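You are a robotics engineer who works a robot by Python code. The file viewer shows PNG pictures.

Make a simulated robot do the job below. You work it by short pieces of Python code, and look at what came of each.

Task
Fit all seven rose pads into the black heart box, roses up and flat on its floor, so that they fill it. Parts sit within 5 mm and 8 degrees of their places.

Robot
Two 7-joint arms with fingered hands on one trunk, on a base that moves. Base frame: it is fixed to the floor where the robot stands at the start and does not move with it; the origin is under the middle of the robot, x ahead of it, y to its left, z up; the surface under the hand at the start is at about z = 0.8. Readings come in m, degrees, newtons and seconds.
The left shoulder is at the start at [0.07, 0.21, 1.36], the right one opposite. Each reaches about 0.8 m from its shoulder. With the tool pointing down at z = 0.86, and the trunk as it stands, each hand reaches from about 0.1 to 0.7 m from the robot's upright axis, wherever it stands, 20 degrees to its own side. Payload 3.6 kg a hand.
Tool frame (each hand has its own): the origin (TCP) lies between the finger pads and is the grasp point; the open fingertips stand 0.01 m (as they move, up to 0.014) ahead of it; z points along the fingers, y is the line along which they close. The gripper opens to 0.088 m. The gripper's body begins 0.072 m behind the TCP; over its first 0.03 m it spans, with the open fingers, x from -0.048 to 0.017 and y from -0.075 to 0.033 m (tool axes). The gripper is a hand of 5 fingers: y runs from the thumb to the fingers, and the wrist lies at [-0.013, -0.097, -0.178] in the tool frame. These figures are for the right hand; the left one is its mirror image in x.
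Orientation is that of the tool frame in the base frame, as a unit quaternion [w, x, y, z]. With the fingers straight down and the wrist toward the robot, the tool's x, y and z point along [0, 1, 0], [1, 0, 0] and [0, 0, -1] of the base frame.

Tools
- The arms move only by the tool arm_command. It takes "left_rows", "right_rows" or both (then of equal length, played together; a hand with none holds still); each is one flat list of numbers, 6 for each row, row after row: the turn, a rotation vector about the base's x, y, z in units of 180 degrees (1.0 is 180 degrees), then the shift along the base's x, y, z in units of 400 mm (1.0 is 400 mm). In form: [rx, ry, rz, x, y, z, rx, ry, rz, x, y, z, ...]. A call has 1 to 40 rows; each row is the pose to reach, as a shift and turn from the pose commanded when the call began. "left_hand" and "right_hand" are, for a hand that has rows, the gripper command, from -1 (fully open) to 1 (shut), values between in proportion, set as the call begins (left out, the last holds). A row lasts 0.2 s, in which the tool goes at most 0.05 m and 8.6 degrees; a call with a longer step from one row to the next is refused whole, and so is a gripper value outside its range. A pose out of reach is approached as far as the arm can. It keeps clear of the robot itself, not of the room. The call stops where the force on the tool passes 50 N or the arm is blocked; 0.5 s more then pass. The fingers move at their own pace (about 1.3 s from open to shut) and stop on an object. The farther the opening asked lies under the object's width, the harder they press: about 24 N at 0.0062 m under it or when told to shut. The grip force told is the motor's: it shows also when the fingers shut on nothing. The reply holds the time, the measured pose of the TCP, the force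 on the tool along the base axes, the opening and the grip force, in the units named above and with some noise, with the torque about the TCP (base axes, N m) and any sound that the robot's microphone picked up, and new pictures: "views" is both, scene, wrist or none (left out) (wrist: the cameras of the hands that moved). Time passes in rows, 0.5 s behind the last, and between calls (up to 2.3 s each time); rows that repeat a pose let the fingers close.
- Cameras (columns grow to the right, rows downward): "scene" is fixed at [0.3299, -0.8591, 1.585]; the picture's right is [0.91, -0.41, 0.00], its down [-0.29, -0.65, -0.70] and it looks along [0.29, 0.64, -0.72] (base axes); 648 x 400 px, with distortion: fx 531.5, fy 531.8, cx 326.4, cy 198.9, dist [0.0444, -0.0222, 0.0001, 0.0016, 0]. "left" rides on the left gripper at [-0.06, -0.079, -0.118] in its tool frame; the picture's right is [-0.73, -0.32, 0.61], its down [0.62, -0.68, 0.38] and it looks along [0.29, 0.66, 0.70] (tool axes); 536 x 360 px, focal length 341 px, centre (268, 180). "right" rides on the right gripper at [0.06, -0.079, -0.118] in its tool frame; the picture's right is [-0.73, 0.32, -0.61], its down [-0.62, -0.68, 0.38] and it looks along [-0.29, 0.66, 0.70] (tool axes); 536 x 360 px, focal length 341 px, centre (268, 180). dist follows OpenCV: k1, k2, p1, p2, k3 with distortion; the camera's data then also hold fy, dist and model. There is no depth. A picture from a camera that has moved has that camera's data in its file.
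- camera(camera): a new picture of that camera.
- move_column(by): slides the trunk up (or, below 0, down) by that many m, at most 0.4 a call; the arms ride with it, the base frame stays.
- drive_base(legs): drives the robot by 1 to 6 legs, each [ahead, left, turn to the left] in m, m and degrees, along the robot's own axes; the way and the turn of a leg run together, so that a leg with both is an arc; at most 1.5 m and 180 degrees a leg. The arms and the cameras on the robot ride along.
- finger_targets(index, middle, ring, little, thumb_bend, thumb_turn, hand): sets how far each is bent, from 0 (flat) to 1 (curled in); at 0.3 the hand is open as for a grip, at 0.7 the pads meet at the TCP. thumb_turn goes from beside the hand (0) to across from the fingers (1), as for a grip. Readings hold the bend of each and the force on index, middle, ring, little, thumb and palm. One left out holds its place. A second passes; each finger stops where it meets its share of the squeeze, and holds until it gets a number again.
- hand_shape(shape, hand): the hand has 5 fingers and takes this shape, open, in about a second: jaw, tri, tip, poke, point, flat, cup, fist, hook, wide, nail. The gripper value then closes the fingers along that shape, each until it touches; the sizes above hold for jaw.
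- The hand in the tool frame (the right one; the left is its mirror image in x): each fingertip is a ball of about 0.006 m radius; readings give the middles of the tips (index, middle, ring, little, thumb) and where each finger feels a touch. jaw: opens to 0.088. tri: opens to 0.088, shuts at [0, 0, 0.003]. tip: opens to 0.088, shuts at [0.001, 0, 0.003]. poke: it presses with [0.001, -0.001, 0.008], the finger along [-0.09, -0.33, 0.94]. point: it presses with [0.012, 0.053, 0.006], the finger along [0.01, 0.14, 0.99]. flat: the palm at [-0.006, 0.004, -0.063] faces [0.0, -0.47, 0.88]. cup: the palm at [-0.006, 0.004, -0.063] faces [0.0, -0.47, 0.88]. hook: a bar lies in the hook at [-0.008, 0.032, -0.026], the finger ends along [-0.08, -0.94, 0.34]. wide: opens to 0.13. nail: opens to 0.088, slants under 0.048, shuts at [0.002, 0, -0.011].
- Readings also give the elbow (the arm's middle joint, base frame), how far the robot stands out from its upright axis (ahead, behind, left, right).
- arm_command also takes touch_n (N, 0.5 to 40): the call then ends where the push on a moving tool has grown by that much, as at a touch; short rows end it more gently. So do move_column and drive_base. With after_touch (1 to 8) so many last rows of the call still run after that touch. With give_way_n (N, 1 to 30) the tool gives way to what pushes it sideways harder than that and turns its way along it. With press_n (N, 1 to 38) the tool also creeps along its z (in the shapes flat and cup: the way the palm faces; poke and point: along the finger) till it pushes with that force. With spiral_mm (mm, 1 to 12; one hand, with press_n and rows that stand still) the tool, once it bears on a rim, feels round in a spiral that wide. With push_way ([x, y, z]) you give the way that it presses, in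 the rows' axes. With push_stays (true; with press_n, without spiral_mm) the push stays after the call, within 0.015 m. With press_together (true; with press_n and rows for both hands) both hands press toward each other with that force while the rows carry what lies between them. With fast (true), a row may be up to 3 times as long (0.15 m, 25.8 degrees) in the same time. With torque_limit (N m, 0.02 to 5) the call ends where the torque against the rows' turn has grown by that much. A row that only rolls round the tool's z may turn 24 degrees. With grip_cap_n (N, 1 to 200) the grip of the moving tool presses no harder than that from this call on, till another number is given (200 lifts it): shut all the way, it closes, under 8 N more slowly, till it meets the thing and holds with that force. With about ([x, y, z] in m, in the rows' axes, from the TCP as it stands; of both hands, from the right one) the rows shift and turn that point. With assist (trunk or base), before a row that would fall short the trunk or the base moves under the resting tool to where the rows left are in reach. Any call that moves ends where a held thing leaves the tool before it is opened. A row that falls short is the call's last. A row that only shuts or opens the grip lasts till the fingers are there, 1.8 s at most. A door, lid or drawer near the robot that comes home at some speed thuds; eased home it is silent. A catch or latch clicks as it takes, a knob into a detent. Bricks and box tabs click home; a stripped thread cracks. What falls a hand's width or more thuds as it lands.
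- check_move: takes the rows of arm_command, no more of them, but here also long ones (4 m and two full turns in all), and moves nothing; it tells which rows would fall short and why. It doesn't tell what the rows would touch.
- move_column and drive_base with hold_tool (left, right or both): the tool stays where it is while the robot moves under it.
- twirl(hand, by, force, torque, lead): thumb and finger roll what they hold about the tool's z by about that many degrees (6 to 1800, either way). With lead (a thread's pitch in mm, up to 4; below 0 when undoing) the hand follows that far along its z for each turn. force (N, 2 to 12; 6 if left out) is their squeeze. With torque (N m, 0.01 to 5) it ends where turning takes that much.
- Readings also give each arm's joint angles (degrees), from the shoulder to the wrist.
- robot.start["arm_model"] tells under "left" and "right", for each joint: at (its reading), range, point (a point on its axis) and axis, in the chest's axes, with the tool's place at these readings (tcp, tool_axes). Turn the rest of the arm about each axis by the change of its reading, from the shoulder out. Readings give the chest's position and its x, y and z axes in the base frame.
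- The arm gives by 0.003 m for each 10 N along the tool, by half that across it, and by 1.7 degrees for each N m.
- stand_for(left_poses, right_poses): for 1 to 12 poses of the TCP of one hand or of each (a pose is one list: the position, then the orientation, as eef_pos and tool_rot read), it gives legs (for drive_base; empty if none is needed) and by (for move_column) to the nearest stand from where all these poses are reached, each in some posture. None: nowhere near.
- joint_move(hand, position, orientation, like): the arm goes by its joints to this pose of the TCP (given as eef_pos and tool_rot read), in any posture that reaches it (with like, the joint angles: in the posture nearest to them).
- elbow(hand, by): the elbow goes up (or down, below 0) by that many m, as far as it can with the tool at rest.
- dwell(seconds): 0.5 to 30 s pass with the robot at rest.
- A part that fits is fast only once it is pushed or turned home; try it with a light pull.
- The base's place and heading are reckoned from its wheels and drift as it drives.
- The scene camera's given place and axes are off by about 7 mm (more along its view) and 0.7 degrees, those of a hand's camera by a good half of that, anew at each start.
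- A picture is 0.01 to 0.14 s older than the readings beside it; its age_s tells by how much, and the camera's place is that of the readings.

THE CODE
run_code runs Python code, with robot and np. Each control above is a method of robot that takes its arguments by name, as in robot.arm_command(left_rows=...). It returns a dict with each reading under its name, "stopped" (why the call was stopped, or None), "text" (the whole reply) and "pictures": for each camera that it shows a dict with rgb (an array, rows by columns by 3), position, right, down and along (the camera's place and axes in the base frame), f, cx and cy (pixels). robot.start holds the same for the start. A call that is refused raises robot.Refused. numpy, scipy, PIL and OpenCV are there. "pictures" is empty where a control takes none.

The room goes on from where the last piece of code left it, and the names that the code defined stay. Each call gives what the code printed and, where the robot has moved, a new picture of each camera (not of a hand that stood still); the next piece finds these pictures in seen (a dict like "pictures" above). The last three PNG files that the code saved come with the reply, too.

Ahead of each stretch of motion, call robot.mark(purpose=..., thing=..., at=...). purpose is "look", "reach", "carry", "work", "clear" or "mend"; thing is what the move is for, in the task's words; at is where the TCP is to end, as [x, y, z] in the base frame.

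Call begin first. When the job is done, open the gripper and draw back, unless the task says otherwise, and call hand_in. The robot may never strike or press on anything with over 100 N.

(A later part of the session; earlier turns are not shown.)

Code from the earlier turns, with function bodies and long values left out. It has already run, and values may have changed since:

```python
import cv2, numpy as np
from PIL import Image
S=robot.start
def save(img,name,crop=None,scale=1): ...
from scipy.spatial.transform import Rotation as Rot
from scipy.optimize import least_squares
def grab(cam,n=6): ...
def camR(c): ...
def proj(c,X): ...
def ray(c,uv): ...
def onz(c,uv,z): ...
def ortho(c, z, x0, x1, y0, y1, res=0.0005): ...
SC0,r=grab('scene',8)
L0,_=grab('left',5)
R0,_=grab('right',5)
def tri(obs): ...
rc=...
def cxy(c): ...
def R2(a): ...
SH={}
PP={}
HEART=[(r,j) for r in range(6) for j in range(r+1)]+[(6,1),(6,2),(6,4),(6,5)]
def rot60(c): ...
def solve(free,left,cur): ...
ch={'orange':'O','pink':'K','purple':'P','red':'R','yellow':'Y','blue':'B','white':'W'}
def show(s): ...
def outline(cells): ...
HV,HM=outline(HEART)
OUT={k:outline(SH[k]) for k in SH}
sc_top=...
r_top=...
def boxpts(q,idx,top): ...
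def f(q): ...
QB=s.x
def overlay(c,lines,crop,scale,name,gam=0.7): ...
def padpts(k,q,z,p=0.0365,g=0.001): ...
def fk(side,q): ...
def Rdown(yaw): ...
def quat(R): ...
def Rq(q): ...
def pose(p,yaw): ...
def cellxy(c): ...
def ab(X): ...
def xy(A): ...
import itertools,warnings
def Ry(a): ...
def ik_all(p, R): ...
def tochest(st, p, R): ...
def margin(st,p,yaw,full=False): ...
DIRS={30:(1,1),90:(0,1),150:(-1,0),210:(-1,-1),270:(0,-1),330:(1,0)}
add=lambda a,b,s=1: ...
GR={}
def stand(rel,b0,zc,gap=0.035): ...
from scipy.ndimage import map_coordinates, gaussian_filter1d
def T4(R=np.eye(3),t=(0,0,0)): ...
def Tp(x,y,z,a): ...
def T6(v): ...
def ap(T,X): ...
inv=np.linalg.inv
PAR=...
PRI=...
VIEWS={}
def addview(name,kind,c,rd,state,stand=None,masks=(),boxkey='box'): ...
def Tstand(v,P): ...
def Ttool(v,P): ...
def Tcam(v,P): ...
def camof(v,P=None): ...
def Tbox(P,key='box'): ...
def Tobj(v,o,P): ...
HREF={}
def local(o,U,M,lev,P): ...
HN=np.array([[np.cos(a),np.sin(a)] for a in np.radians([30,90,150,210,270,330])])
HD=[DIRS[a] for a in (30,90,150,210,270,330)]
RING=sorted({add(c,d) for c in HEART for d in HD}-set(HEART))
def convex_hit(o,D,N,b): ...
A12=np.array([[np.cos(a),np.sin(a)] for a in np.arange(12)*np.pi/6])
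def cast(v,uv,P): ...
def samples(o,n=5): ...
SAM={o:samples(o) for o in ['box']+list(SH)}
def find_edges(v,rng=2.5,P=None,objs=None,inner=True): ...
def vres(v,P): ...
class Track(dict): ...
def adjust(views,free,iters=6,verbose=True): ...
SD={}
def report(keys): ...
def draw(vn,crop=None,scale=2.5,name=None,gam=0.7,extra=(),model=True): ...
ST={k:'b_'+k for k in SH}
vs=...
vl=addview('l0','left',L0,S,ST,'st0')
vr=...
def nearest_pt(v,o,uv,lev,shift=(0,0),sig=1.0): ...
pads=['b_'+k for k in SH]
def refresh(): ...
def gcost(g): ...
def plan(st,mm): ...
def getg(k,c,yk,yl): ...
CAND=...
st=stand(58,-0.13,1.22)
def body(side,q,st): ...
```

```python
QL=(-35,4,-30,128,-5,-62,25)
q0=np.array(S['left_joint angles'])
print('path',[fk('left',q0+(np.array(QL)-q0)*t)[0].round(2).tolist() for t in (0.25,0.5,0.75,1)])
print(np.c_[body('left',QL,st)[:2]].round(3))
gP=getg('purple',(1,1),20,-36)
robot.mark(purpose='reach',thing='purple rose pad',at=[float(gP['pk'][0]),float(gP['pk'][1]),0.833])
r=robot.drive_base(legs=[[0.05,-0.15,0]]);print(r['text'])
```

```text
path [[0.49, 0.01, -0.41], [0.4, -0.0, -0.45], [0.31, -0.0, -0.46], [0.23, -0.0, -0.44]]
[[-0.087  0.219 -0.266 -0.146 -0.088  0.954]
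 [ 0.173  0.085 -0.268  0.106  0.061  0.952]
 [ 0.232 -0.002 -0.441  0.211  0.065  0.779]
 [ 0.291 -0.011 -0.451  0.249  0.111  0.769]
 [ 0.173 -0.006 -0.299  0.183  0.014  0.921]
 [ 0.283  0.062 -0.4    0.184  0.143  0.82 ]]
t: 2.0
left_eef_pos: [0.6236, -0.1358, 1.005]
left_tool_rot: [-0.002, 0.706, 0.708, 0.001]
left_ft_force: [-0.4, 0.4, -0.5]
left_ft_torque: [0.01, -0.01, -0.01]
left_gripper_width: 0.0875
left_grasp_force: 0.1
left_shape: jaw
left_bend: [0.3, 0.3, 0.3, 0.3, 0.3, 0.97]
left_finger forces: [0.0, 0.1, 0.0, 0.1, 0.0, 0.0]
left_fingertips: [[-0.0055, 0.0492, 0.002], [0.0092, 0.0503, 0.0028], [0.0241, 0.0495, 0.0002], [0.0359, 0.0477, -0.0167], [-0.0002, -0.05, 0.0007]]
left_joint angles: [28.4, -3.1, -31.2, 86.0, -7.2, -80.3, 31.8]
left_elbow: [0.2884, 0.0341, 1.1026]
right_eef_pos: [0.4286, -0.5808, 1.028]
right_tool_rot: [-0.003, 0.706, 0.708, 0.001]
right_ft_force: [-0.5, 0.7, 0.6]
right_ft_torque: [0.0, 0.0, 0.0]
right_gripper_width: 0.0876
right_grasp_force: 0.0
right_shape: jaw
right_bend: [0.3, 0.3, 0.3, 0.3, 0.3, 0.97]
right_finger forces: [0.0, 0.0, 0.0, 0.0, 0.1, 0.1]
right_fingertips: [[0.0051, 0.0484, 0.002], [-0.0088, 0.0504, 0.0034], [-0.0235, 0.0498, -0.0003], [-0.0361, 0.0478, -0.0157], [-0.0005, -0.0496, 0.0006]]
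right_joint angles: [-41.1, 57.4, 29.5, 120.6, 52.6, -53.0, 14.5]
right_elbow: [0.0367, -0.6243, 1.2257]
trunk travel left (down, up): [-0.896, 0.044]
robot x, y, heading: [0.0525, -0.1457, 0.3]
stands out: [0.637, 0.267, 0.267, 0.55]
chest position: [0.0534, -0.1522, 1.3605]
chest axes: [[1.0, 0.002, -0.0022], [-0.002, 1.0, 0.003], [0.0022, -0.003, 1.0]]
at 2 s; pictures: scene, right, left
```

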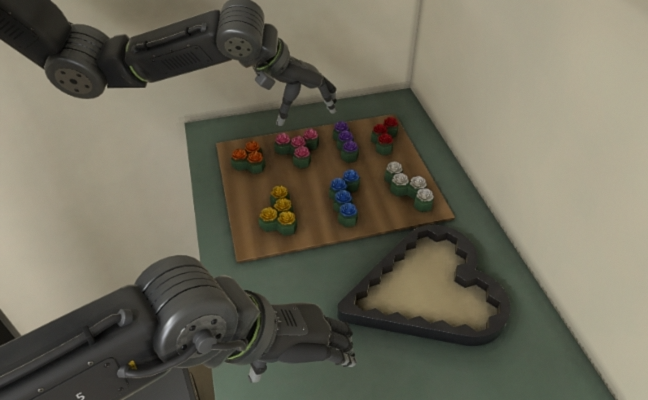

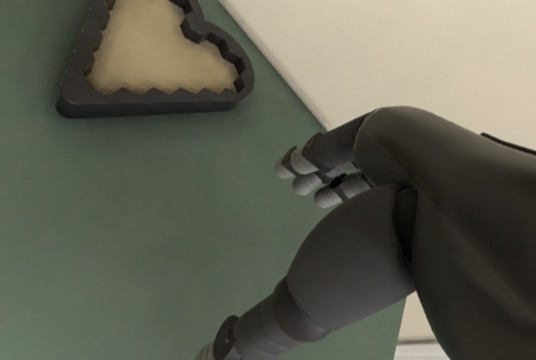

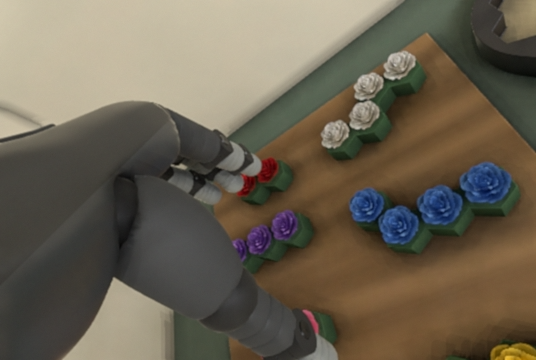

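```python
RD1=r;L1,_=grab('left',3);R1,_=grab('right',3);SC1,_=grab('scene',4)
p,R,_,_=fk('left',QL);CA=np.array(r['chest axes']).T;cp=np.array(r['chest position'])
pw=CA@p+cp;Rw=CA@R
robot.mark(purpose='clear',thing='idle left arm, out of the way of the rose pads',at=[float(x) for x in pw])
r=robot.joint_move(hand='left',position=[float(x) for x in pw],orientation=[float(x) for x in quat(Rw)],like=list(map(float,QL)))
def brief(r,side='right'):
    R=Rq(r[side+'_tool_rot'])
    print('t',r['t'],'stop',r['stopped'],'pos',r[side+'_eef_pos'],'yaw %.2f'%np.degrees(np.arctan2(R[1,1],R[0,1])),'tilt',np.degrees(R[:2,2]).round(2),'F',r[side+'_ft_force'],'T',r[side+'_ft_torque'],'w',r[side+'_gripper_width'],'grip',r[side+'_grasp_force'],'ff',r[side+'_finger forces'],'q',r[side+'_joint angles'],'elbow',r[side+'_elbow'],'chest z',r['chest position'][2])
    known=('t:','left_','right_','trunk travel','robot x','stands out','chest ')
    ex=[l for l in r['text'].split('\n') if not l.startswith(known) or 'touch' in l]
    if ex: print('   ',ex)
brief(r,'left');print(r['stands out'])
```

```text
t 4.5 stop None pos [0.2837, -0.1536, 0.9186] yaw -7.92 tilt [-11.16 -19.67] F [-0.3, -0.3, -0.2] T [0.0, -0.03, 0.01] w 0.0875 grip 0.0 ff [0.0, 0.1, 0.1, 0.1, 0.1, 0.0] q [-34.7, 4.3, -30.4, 128.1, -5.3, -62.2, 25.4] elbow [-0.0329, 0.0688, 1.0939] chest z 1.3598
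[0.44, 0.267, 0.287, 0.549]
at 5 s; pictures: scene, left
```

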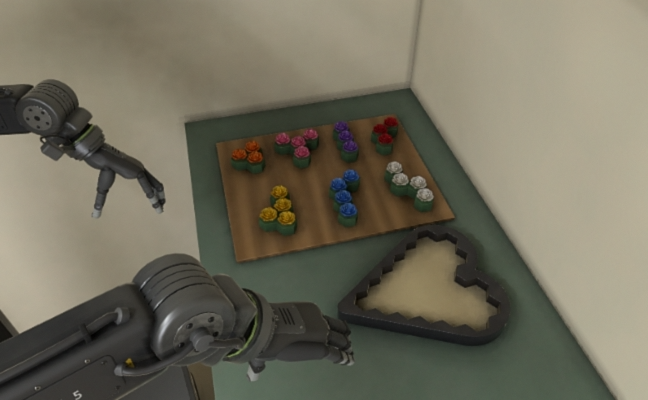

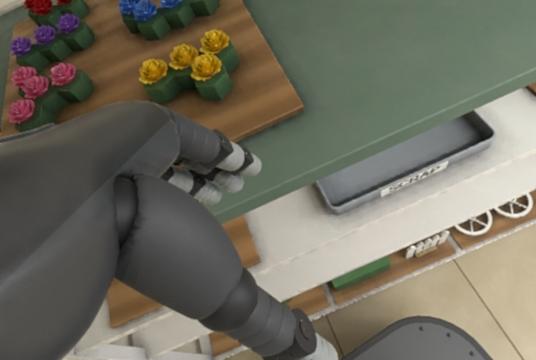

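```python
robot.mark(purpose='reach',thing='purple rose pad',at=[float(gP['pk'][0]),float(gP['pk'][1]),0.833])
r=robot.drive_base(legs=[[0.01,0,48]]);brief(r);print(r['robot x, y, heading'],r['chest position'],r['chest axes'],r['left_eef_pos'])
RD2=r;R2v,_=grab('right',3);SC2,_=grab('scene',4)
```

```text
t 7.2 stop None pos [0.6309, -0.1379, 1.0301] yaw 49.51 tilt [-0.22  0.08] F [0.0, 0.3, 0.7] T [-0.02, -0.03, -0.01] w 0.0876 grip 0.1 ff [0.1, 0.0, 0.0, 0.0, 0.0, 0.0] q [-41.0, 57.6, 29.4, 120.5, 52.6, -53.0, 14.6] elbow [0.4161, -0.4626, 1.2245] chest z 1.3585
[0.0591, -0.1469, 49.6] [0.0603, -0.1455, 1.3585] [[0.6494, 0.7605, -0.0001], [-0.7605, 0.6494, 0.0016], [0.0013, -0.001, 1.0]] [0.2146, 0.0305, 0.9176]
at 7 s; pictures: scene, right, left
```

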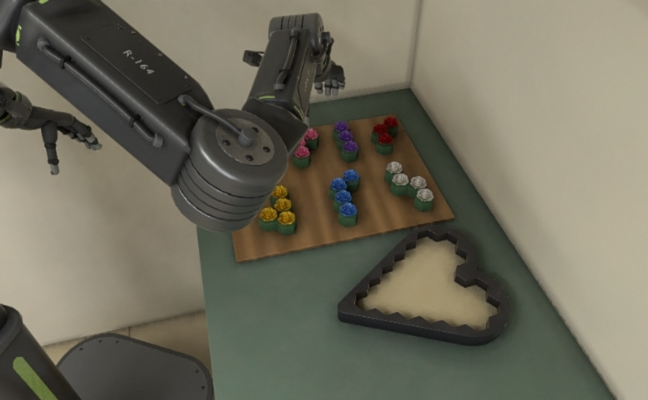

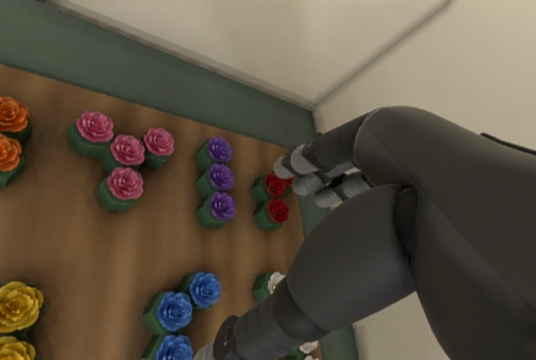

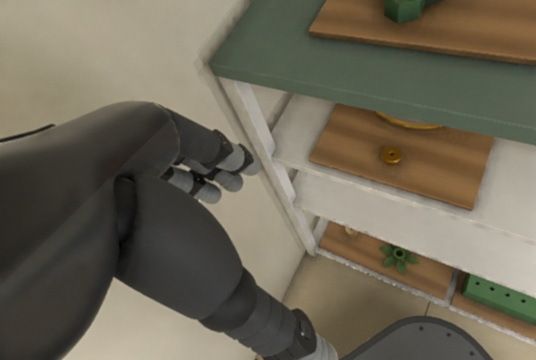

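```python
r=robot.hand_shape(shape='tri',hand='right');print(r['right_bend'],r['right_fingertips'],r['right_gripper_width'])
r=robot.move_column(by=-0.11);brief(r);print(r['robot x, y, heading'],r['chest position'],r['right_fingertips'])
RD3=r;R3,_=grab('right',3);SC3,_=grab('scene',4)
save(R3['rgb'],'a.png',None,2.5);save((255*(SC3['rgb']/255.)**0.7).astype(np.uint8),'b.png',(220,30,420,200),6)
```

```text
[0.31, 0.3, 0.92, 0.92, 0.3, 0.97] [[0.0066, 0.0486, 0.0022], [-0.0078, 0.0494, 0.0026], [-0.0203, -0.0065, -0.0419], [-0.031, -0.0074, -0.0461], [-0.0005, -0.0496, 0.0006]] 0.0862
t 10.2 stop None pos [0.6319, -0.1405, 0.9211] yaw 49.51 tilt [-0.22  0.08] F [-0.5, 0.4, 0.3] T [0.01, -0.01, -0.01] w 0.0862 grip 0.1 ff [0.0, 0.0, 0.0, 0.0, 0.0, 0.1] q [-41.1, 57.5, 29.5, 120.6, 52.8, -53.0, 14.5] elbow [0.4127, -0.4611, 1.1178] chest z 1.2496
[0.0591, -0.1469, 49.6] [0.0607, -0.1451, 1.2496] [[0.0066, 0.0486, 0.0022], [-0.0078, 0.0494, 0.0026], [-0.0216, -0.0056, -0.0468], [-0.0296, -0.0069, -0.0525], [-0.0005, -0.0496, 0.0006]]
at 10 s; pictures: scene, right, left, a.png, b.png
```

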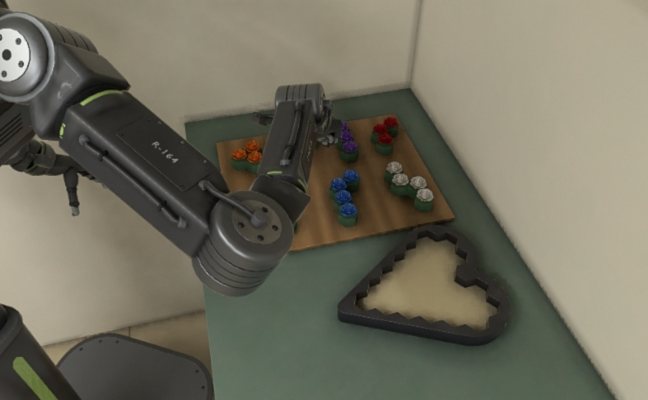

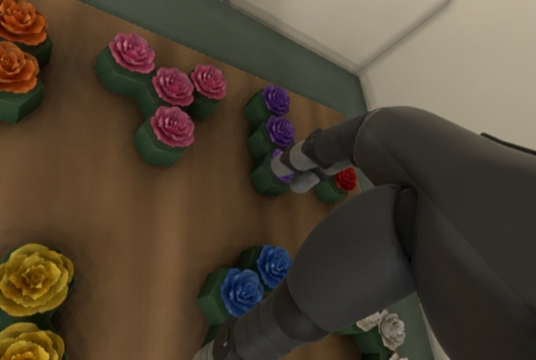

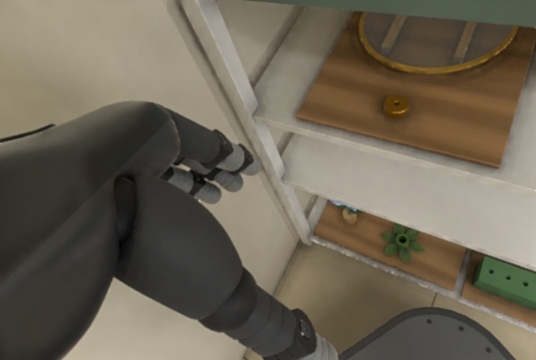

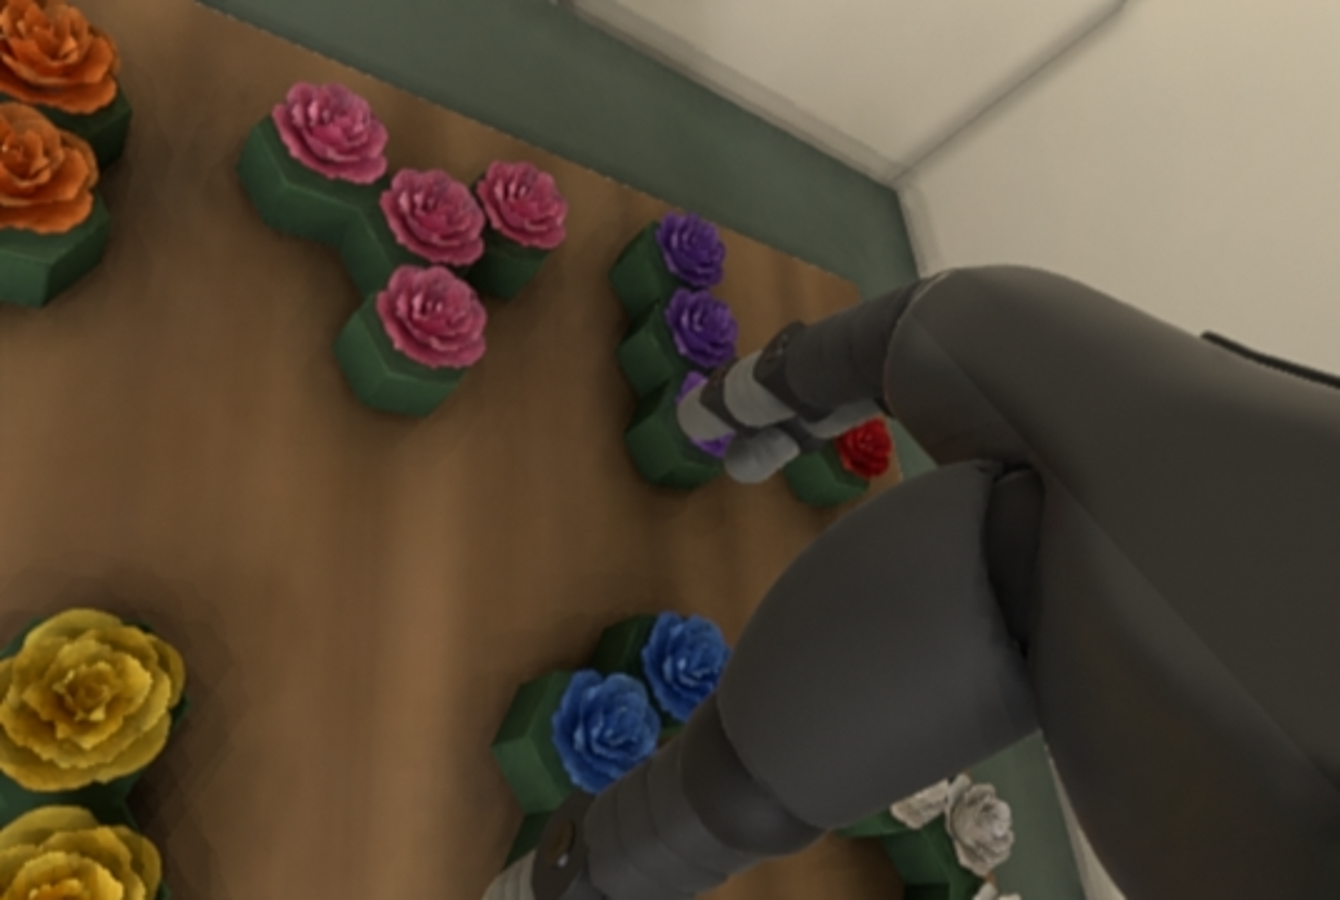

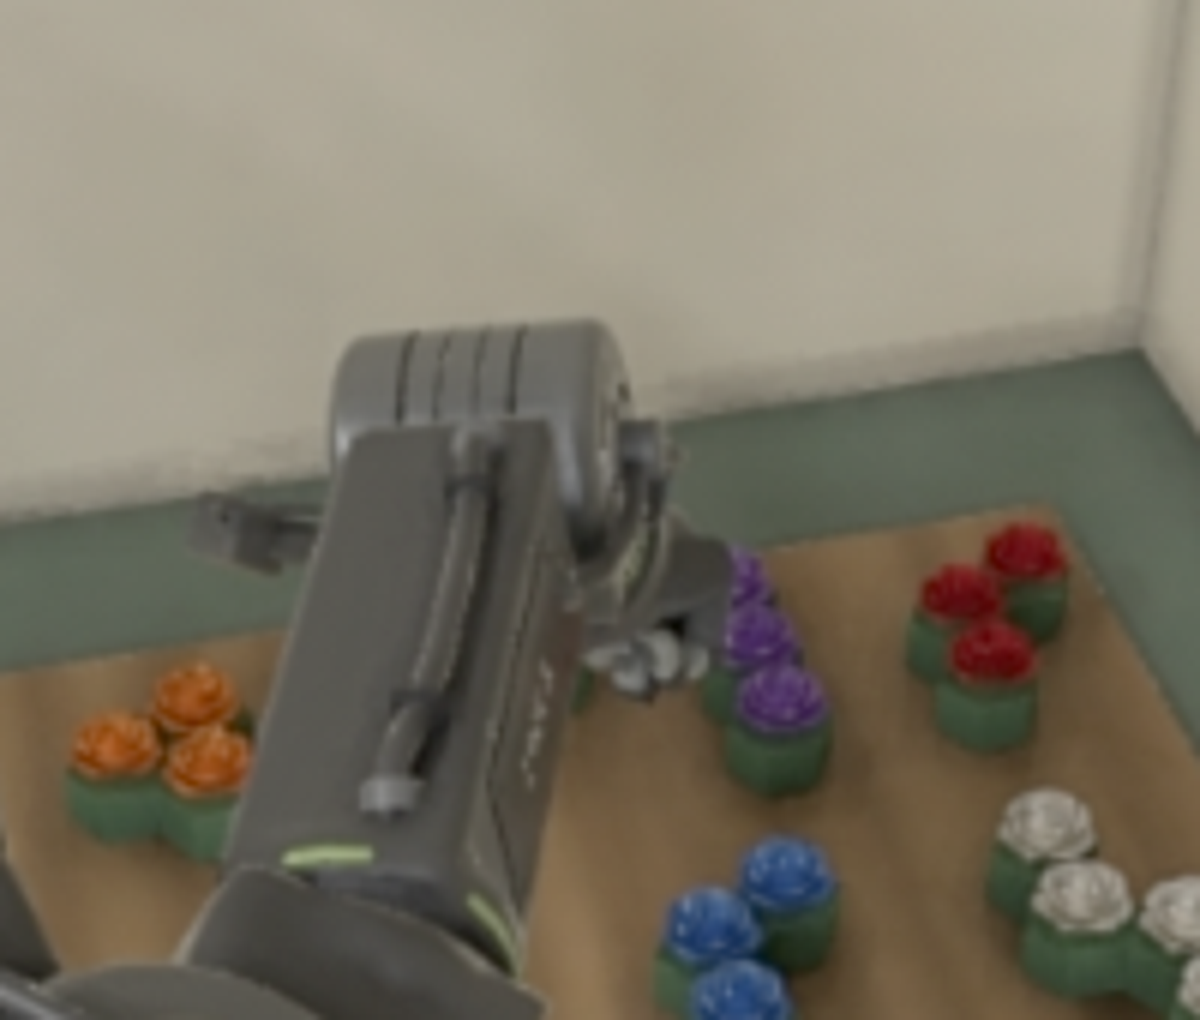

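```python
for i in range(4):
    q=robot.camera(camera='right');print(q['pictures']['right']['position'],q['pictures']['right']['along'],[k for k in q if k not in('pictures','text')][:6])
def camtool(c,rd): return inv(T4(Rq(rd['right_tool_rot']),rd['right_eef_pos']))@T4(camR(c).T,c['position'])
for c,rd in ((R0,S),(R1,RD1),(R2v,RD2),(R3,RD3)): print(camtool(c,rd)[:3,3],camtool(c,rd)[:3,2])
HM_OPEN=[[(268,160),(286,140),(325,122),(380,98),(536,130),(536,360),(188,360),(222,314),(282,270),(305,215),(335,198),(285,198)]]
PAR['st1']=np.zeros(3);PRI['st0']=(np.zeros(3),np.array([.01,.01,.02]));PRI['st1']=(np.zeros(3),np.array([.01,.01,.02]))
HM_JAW=[[(268,160),(286,140),(325,122),(380,98),(536,130),(536,360),(188,360),(222,314),(282,270),(305,215),(285,198)]]
HM_L=[[(536-x,y) for x,y in HM_JAW[0]]+[(200,360)],[(0,130),(160,95),(268,150),(268,185),(225,215),(270,300),(350,345),(350,360),(0,360)]]
addview('r1','right',R1,RD1,{},'st1',masks=HM_JAW);addview('l1','left',L1,RD1,ST,'st1',masks=HM_L)
addview('r2','right',R2v,RD2,ST,None,masks=HM_OPEN);addview('r3','right',R3,RD3,ST,None,masks=HM_OPEN)
draw('r2',None,2,'a.png');draw('r3',None,2,'b.png');draw('r1',None,2,'c.png');
```

```text
[ 0.5347 -0.1609  1.0411] [ 0.6453  0.311  -0.6978] ['stopped', 'taken']
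[ 0.5347 -0.1609  1.0411] [ 0.6453  0.311  -0.6978] ['stopped', 'taken']
[ 0.5347 -0.1609  1.0411] [ 0.6453  0.311  -0.6978] ['stopped', 'taken']
[ 0.5347 -0.1609  1.0411] [ 0.6453  0.311  -0.6978] ['stopped', 'taken']
[ 0.0594 -0.0804 -0.1188] [-0.2892  0.6577  0.6955]
[ 0.0615 -0.0805 -0.1199] [-0.2909  0.6555  0.6969]
[ 0.0601 -0.0794 -0.1189] [-0.2898  0.6562  0.6967]
[ 0.0611 -0.0788 -0.1197] [-0.2914  0.6565  0.6958]
at 10 s; pictures: a.png, b.png, c.png
```

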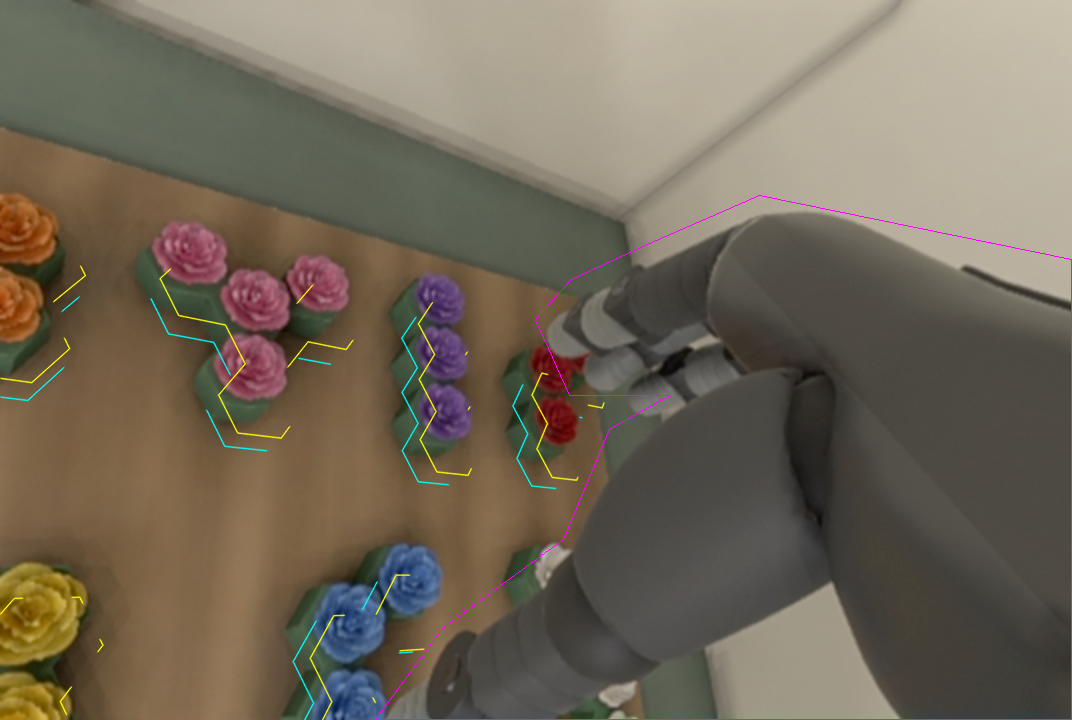

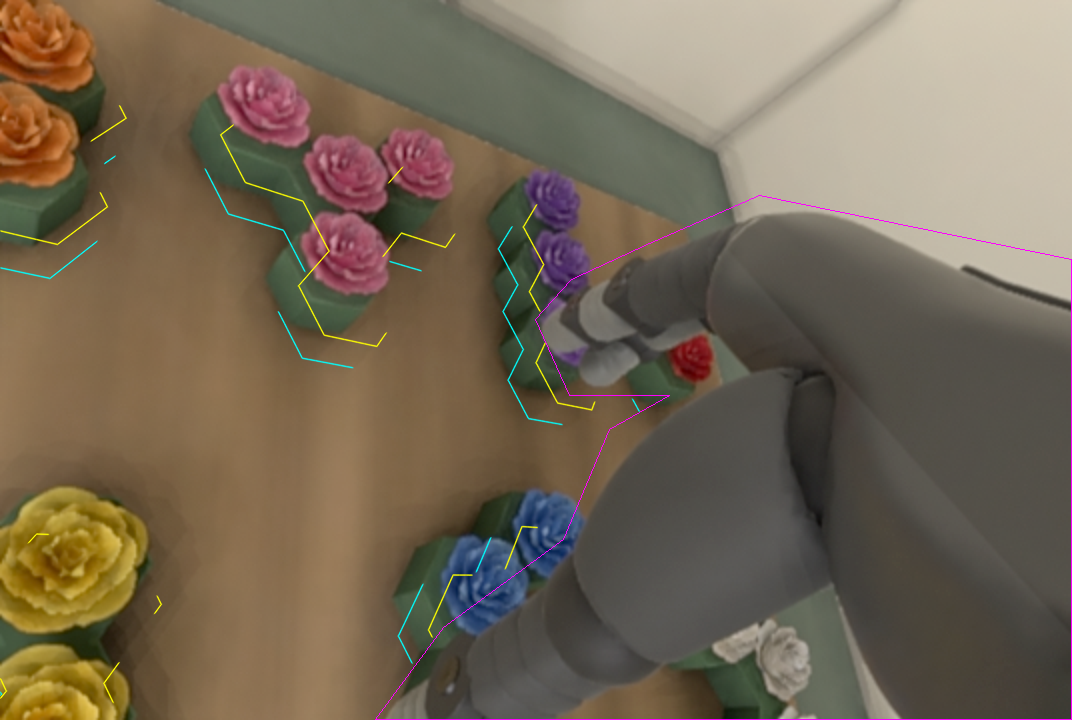

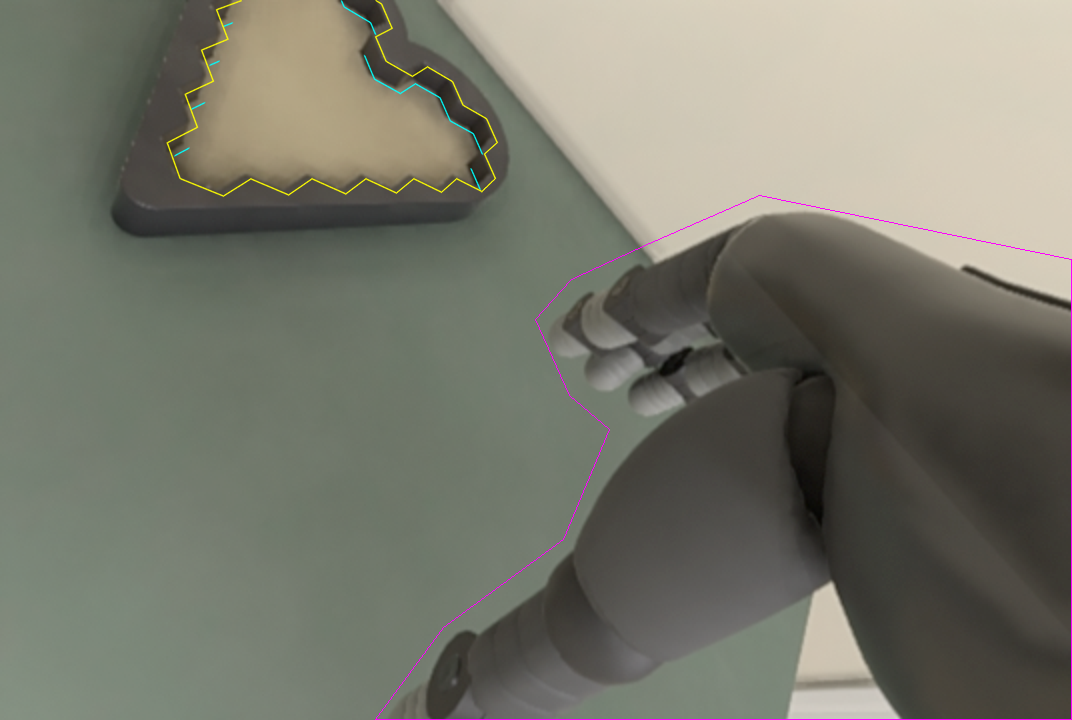

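```python
Ts=[camtool(c,rd) for c,rd in ((R0,S),(R1,RD1),(R2v,RD2),(R3,RD3))]
TM=T4(Rot.from_matrix([t[:3,:3] for t in Ts]).mean().as_matrix(),np.mean([t[:3,3] for t in Ts],0));print(TM)
def addview(name,kind,c,rd,state,stand=None,masks=(),boxkey='box'):
    v=dict(name=name,kind=kind,c=c,state=dict(state),stand=stand,masks=list(masks),pts=[],E=None,boxkey=boxkey,rd=rd)
    v['Tc']=T4(camR(c).T,c['position'])
    v['Tt']=v['Tc']@inv(TM) if kind=='right' else T4(Rq(rd['right_tool_rot']),rd['right_eef_pos'])
    v['img']=np.mean(c['all'],0) if 'all' in c else c['rgb'].astype(np.float32)
    VIEWS[name]=v
    if kind!='scene': PAR['n_'+name]=np.zeros(6);PRI['n_'+name]=(np.zeros(6),np.array([.0007]*3+[.0015]*3))
    return v
for v in VIEWS.values():
    if v['kind']=='right': v['Tt']=v['Tc']@inv(TM);PRI['n_'+v['name']]=(np.zeros(6),np.array([.0007]*3+[.0015]*3))
def Tcam(v,P):
    if v['kind']=='scene': s=P['st0'];return Tp(s[0],s[1],0,s[2])@v['Tc']@T6(P['scene'])
    if v['kind']=='left': return Tstand(v,P)@v['Tc']@T6(P['left'])@T6(P['n_'+v['name']])
    return Ttool(v,P)@TM@T6(P['right'])
PRI['st0']=(np.zeros(3),np.array([.01,.01,.03]));PRI['st1']=(np.zeros(3),np.array([.01,.01,.03]))
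def shiftworld(d):
    for k in pads+['box','st0','st1']: PAR[k]=np.r_[R2(d[2])@PAR[k][:2]+d[:2],PAR[k][2]+d[2]]
v2,v3=VIEWS['r2'],VIEWS['r3']
# corners seen in r2 / r3
obs=[(v3,'pink',(329/2,334/2),(-13,-17)),(v3,'pink',(38/2+173,0),None)]
def Rpts(v,lst,sh):
    for o,uv in lst: nearest_pt(v,o,np.array(uv),0,sh,1.5)
Rpts(v3,[('pink',(420/2.5,416/2.5)),('pink',(360/2.5,402/2.5)),('orange',(40/2.5,308/2.5)),('purple',(650/2.5,483/2.5)),('purple',(686/2.5,492/2.5))],(-7,-17))
Rpts(v2,[('pink',(242/2,421/2)),('pink',(208/2,416/2)),('purple',(408/2,452/2))],(-7,-14))
def f(d):
    P=dict(PAR)
    for k in pads: P[k]=np.r_[R2(d[2])@PAR[k][:2]+d[:2],PAR[k][2]+d[2]]
    return np.r_[vres(v2,P),vres(v3,P),d[:2]/0.01]
s=least_squares(f,[0,0,0.02]);print(s.x,np.abs(s.fun).max());shiftworld(s.x);v2['pts']=[];v3['pts']=[]
ALLV=['s0','l0','r0','r1','l1','r2','r3']
def freeall(views,extra=()): return ['scene','left','right','st0','st1','zb','zf','box','g','h','hr','gw','p']+pads+['n_'+n for n in views if 'n_'+n in PAR]+list(extra)
for rng in (5,3,2,1.5):
    for n in ('r1','l1','r2','r3'): find_edges(VIEWS[n],rng,inner=rng<2.5)
    adjust(ALLV,freeall(ALLV))
report(['scene','left','right','st0','st1','zb','zf','box','p','g','h','hr','gw','n_r2','n_r3']+pads)
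tips=np.array(RD3['right_fingertips']);c=camof(v3);print(proj(c,ap(Ttool(v3,PAR),tips)))
def ball(T,p,c,r=0.006):
    X=ap(T,p)[0];d=X-c['position'];d/=np.linalg.norm(d);a=np.cross(d,[0,0,1]);a/=np.linalg.norm(a);b=np.cross(d,a);t=np.linspace(0,2*np.pi,40)[:,None]
    return X+r*(a*np.cos(t)+b*np.sin(t))
def tipballs(v): return [(ball(Ttool(v,PAR),p,camof(v)),(0,255,0),True) for p in np.array(v['rd']['right_fingertips'])[[0,1,2,4]]]
draw('r3',None,2.5,'a.png',extra=tipballs(v3));draw('r1',(255,125,375,225),9,'b.png',extra=tipballs(VIEWS['r1']),model=False);draw('l1',None,2,'c.png');
```

```text
[[-0.7253 -0.6242 -0.2903  0.0605]
 [ 0.3236 -0.6814  0.6565 -0.0797]
 [-0.6076  0.3822  0.6962 -0.1193]
 [ 0.      0.      0.      1.    ]]
[-0.0061 -0.0014  0.0244] 4.1574010338433895
{'s0': (562, 0.23), 'l0': (314, 0.3), 'r0': (284, 0.22), 'r1': (144, 0.35), 'l1': (189, 0.35), 'r2': (182, 0.26), 'r3': (130, 0.34)}
{'s0': (562, 0.22), 'l0': (314, 0.28), 'r0': (284, 0.21), 'r1': (141, 0.25), 'l1': (188, 0.25), 'r2': (183, 0.22), 'r3': (130, 0.3)}
{'s0': (562, 0.23), 'l0': (314, 0.3), 'r0': (284, 0.22), 'r1': (200, 0.23), 'l1': (283, 0.36), 'r2': (274, 0.27), 'r3': (205, 0.32)}
{'s0': (562, 0.23), 'l0': (314, 0.3), 'r0': (284, 0.22), 'r1': (199, 0.22), 'l1': (289, 0.33), 'r2': (275, 0.25), 'r3': (203, 0.26)}
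scene [ 4.65  0.48  3.05  4.69 -1.26  9.27] +- [3.01 2.39 4.52 1.24 2.44 2.31]
left [ 2.08  1.01 -3.56  5.84 -8.06 -0.71] +- [2.2  2.14 2.61 2.43 2.18 2.35]
right [-0.49 -1.81 -0.5  -4.73 -2.58 -1.3 ] +- [2.08 2.09 2.4  2.15 1.71 2.32]
st0 [-2.97  0.24 23.06] +- [2.09 2.5  2.05]
st1 [-3.32 -0.36 21.21] +- [2.22 2.98 2.26]
zb [813.29] +- [2.9]
zf [814.92] +- [2.91]
box [ 603.1  -415.7   -85.23] +- [2.5  2.96 3.63]
p [35.85] +- [0.2]
g [0.65] +- [0.05]
h [22.5] +- [0.18]
hr [18.75] +- [0.19]
gw [0.37] +- [0.08]
n_r2 [-0.94 -0.26 -0.7  -0.53 -1.13 -0.35] +- [0.52 0.53 0.5  1.31 1.3  1.16]
n_r3 [ 0.92  0.27  0.37 -0.32  0.41  0.48] +- [0.52 0.52 0.57 1.32 1.3  1.16]
b_orange [ 514.29   14.65 -147.95] +- [2.14 2.24 4.82]
b_pink [ 644.17    3.28 -152.26] +- [2.28 2.25 3.68]
b_purple [ 746.18  -21.38 -154.08] +- [2.54 2.3  4.04]
b_red [ 826.6   -29.41 -153.25] +- [2.82 2.39 5.56]
b_yellow [ 548.83 -162.53 -144.97] +- [2.18 2.29 5.61]
b_blue [ 664.47 -189.39 -150.8 ] +- [2.35 2.36 3.7 ]
b_white [ 790.32 -190.29 -151.43] +- [2.7  2.47 4.39]
[[282.3439 168.1819]
 [300.7408 183.901 ]
 [379.1006 262.0231]
 [406.2789 274.209 ]
 [217.2787 360.6903]]
at 10 s; pictures: a.png, b.png, c.png
```

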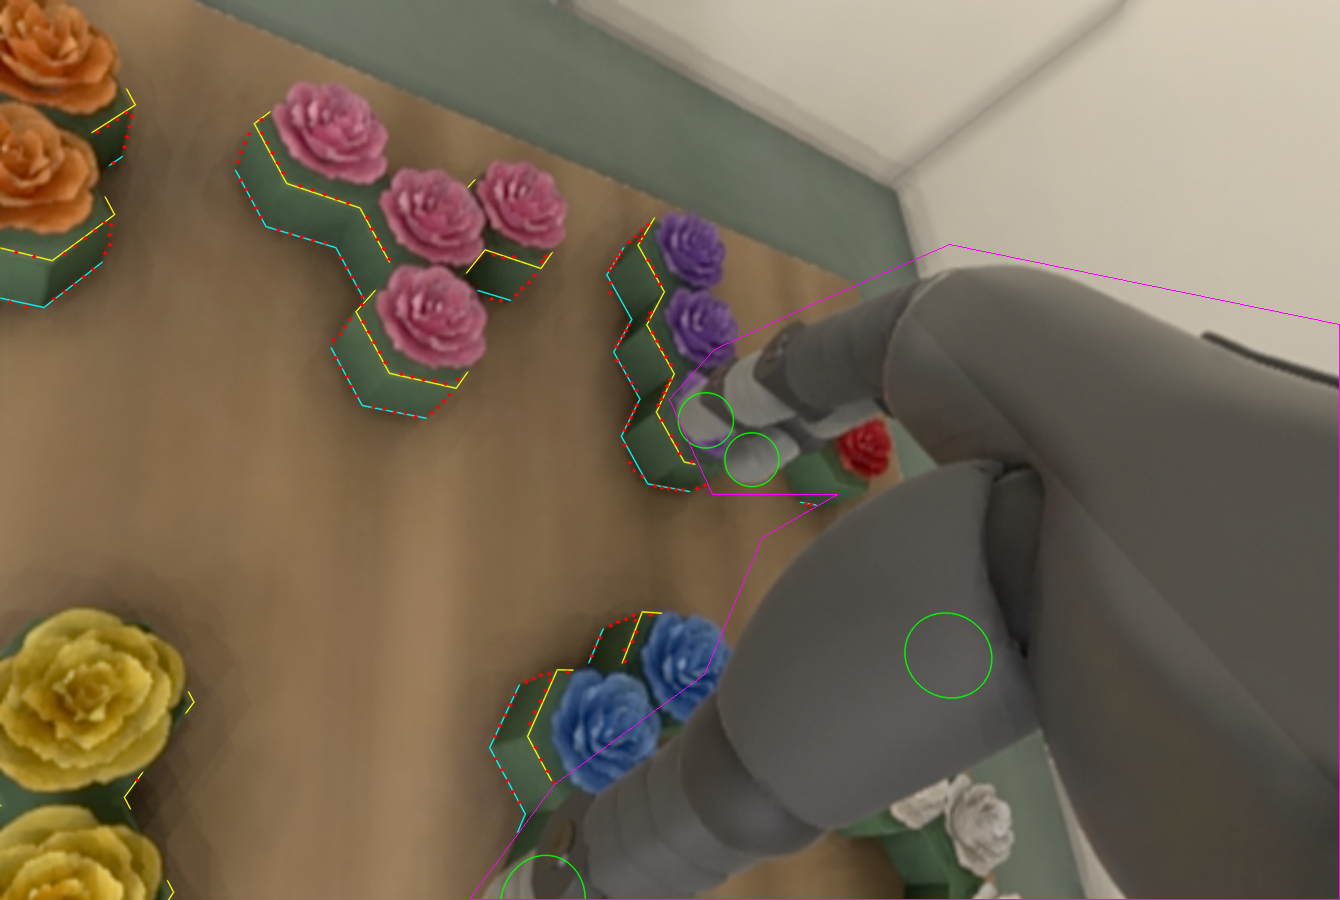

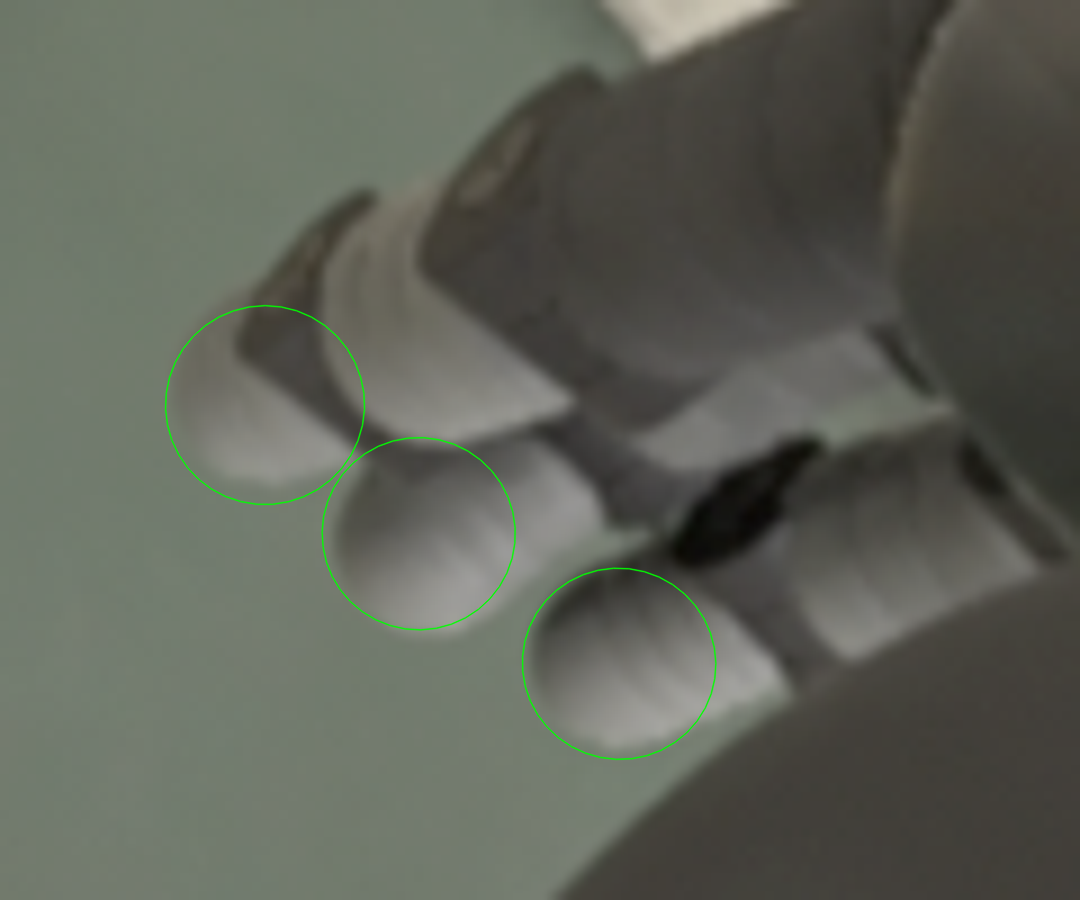

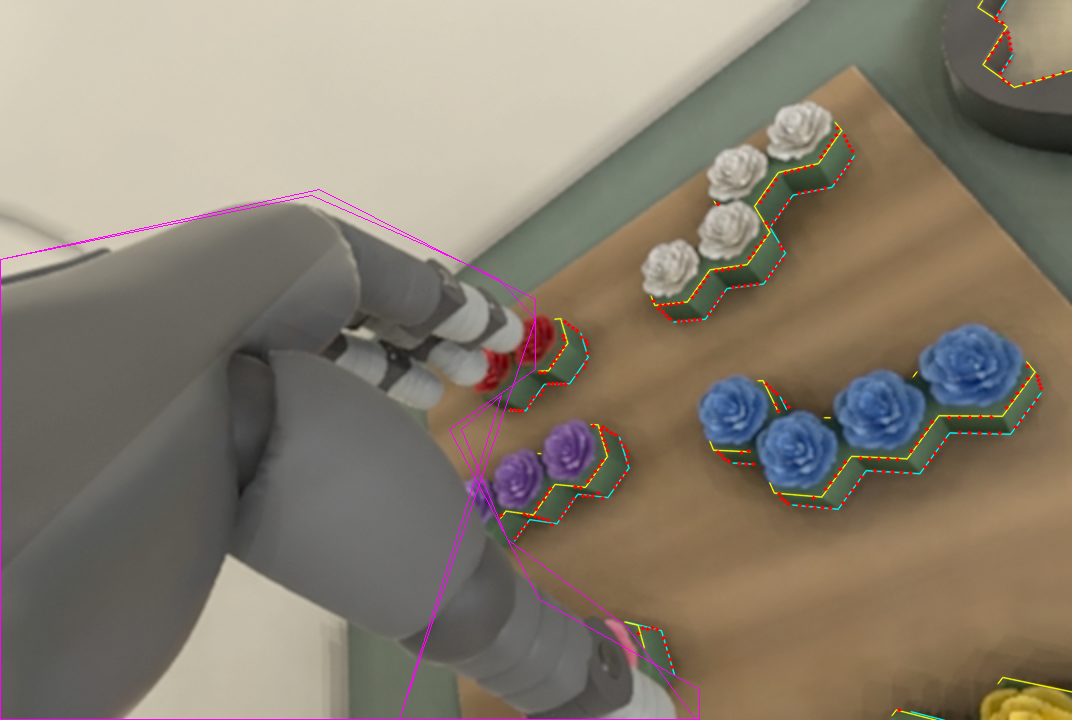

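```python
PRI['p']=(np.array([0.036]),np.array([0.00015]))
v=VIEWS['r1'];tp=np.array(RD1['right_fingertips'])
for i,uv in enumerate([(268,392),(428,538),(622,657)]): v['pts'].append(('tool',lambda P,p=tp[i]:p,np.array(uv)/9+(255,125),1.0))
adjust(ALLV,freeall(ALLV));report(['right','zb','zf','p','b_purple']);refresh()
def yawof(T): return np.degrees(np.arctan2(T[1,1],T[0,1]))
def PT(x,y,z,yaw): return T4(Rdown(yaw),(x,y,z))
def up(T,dz): T=T.copy();T[2,3]+=dz;return T
def make_rows(T0,way,vmax=0.04,wmax=7.5,rad=0.03,ease=True,hold=0):
    Ts=[T0]+list(way);rv=lambda T:Rot.from_matrix(T[:3,:3]@T0[:3,:3].T).as_rotvec()
    K=[np.r_[rv(T),T[:3,3]-T0[:3,3]] for T in Ts];pts=[K[0]]
    for i in range(1,len(K)-1):
        a,b=K[i-1]-K[i],K[i+1]-K[i];fa=min(0.45,rad/max(np.linalg.norm(a[3:]),1e-6));fb=min(0.45,rad/max(np.linalg.norm(b[3:]),1e-6))
        for t in np.linspace(0,1,12): pts.append(K[i]+a*fa*(1-t)**2+b*fb*t**2)
    pts.append(K[-1]);pts=np.array(pts);d=np.diff(pts,axis=0)
    cst=np.r_[0,np.cumsum(np.maximum(np.linalg.norm(d[:,3:],axis=1)/vmax,np.degrees(np.linalg.norm(d[:,:3],axis=1))/wmax))];L=cst[-1]
    n=max(1,int(np.ceil(L)))
    while True:
        i=np.arange(n);sp=np.minimum(1,np.minimum((i+1)/2.5,(n-i)/3.5)) if ease else np.ones(n)
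        if sp.sum()>=L*0.999 or (n>=2 and L*sp.max()/sp.sum()<=1): break
        n+=1
    s=np.cumsum(sp)/sp.sum()*L;rows=np.stack([np.interp(s,cst,pts[:,j]) for j in range(6)],1)
    rows=np.r_[rows,np.repeat(rows[-1:],hold,0)]
    return [float(x) for x in (rows/([np.pi]*3+[0.4]*3)).ravel()]
gv=lambda w:float(np.clip(1-2*w/0.087,-1,1))
def go(way,w=None,check=True,vmax=0.04,wmax=7.5,rad=0.03,ease=True,hold=0,**kw):
    global CUR,LAST
    rows=make_rows(CUR,way,vmax,wmax,rad,ease,hold)
    if check:
        t=robot.check_move(right_rows=rows)['text']
        if check=='only' or not CHECK_OK(t): print('CHECK',len(rows)//6,t);return None
    if w is not None: kw['right_hand']=gv(w)
    r=robot.arm_command(right_rows=rows,**kw);LAST=r;CUR=way[-1].copy();print(len(rows)//6,'rows',end=' ');brief(r)
    if r['stopped']: CUR[:3,3]=r['right_eef_pos']
    return r
CUR=Ttool(VIEWS['r3'],PAR);print(CUR,yawof(CUR))
def grasp_pose(g,z,dx=0.0):
    T=PT(*g['pk'],z,g['yk']);return T@T4(t=(dx,0,0))
go([grasp_pose(gP,0.872)],check='only')
```

```text
{'s0': (562, 0.23), 'l0': (314, 0.3), 'r0': (284, 0.22), 'r1': (205, 0.22), 'l1': (289, 0.32), 'r2': (275, 0.25), 'r3': (203, 0.26)}
right [-0.79 -1.4  -0.22 -4.66 -2.44 -1.24] +- [0.51 0.56 2.15 2.11 1.69 2.27]
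zb [812.] +- [1.8]
zf [813.62] +- [1.8]
p [35.95] +- [0.12]
b_purple [ 746.77  -21.2  -154.23] +- [1.85 1.05 3.98]
[[-0.7599  0.6501 -0.0029  0.6317]
 [ 0.6501  0.7599  0.0013 -0.1387]
 [ 0.003  -0.0009 -1.      0.921 ]
 [ 0.      0.      0.      1.    ]] 49.454299028212276
CHECK 7 every row is in reach
right fingertips at the last pose, as now bent (base frame): [[0.789, 0.003, 0.87], [0.795, -0.009, 0.869], [0.748, -0.043, 0.918], [0.75, -0.051, 0.924], [0.699, -0.039, 0.871]]
at 10 s; pictures: scene
```

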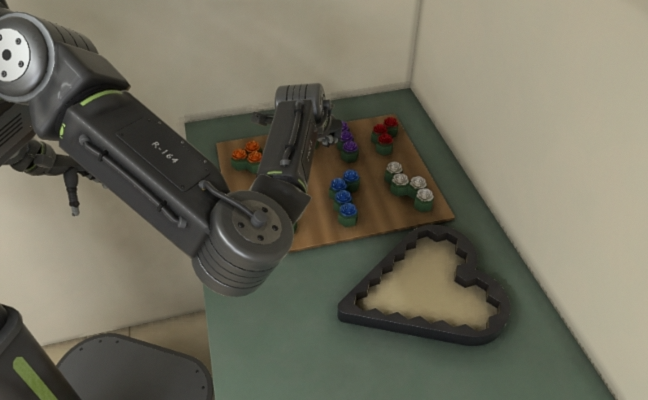

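```python
CHECK_OK=lambda t:t.startswith('every row is in reach')
robot.mark(purpose='reach',thing='purple rose pad',at=[float(gP['pk'][0]),float(gP['pk'][1]),0.834])
r=go([grasp_pose(gP,0.872)],w=0.05,hold=1);print(r['right_fingertips'])
R4,_=grab('right',3);RD4=r
v=addview('r4','right',R4,r,ST,None,masks=[])
draw('r4',None,2.5,'a.png',extra=tipballs(v));
```

```text
8 rows t 12.9 stop None pos [0.7459, -0.0207, 0.8707] yaw 21.19 tilt [-0.09  0.06] F [-0.3, 0.3, -0.4] T [-0.02, 0.02, 0.02] w 0.0504 grip 0.0 ff [0.0, 0.0, 0.0, 0.1, 0.0, 0.0] q [15.4, 44.7, -12.2, 87.9, 23.7, -65.4, 39.4] elbow [0.4852, -0.2988, 1.0439] chest z 1.249
    ["right joints allow a turn about the tool's z of: [30.0, -100.0]"]
[[0.007, 0.0307, 0.0039], [-0.0062, 0.0314, 0.0029], [-0.0216, -0.0056, -0.0468], [-0.0296, -0.0069, -0.0525], [-0.0003, -0.0302, 0.003]]
at 13 s; pictures: scene, right, a.png
```

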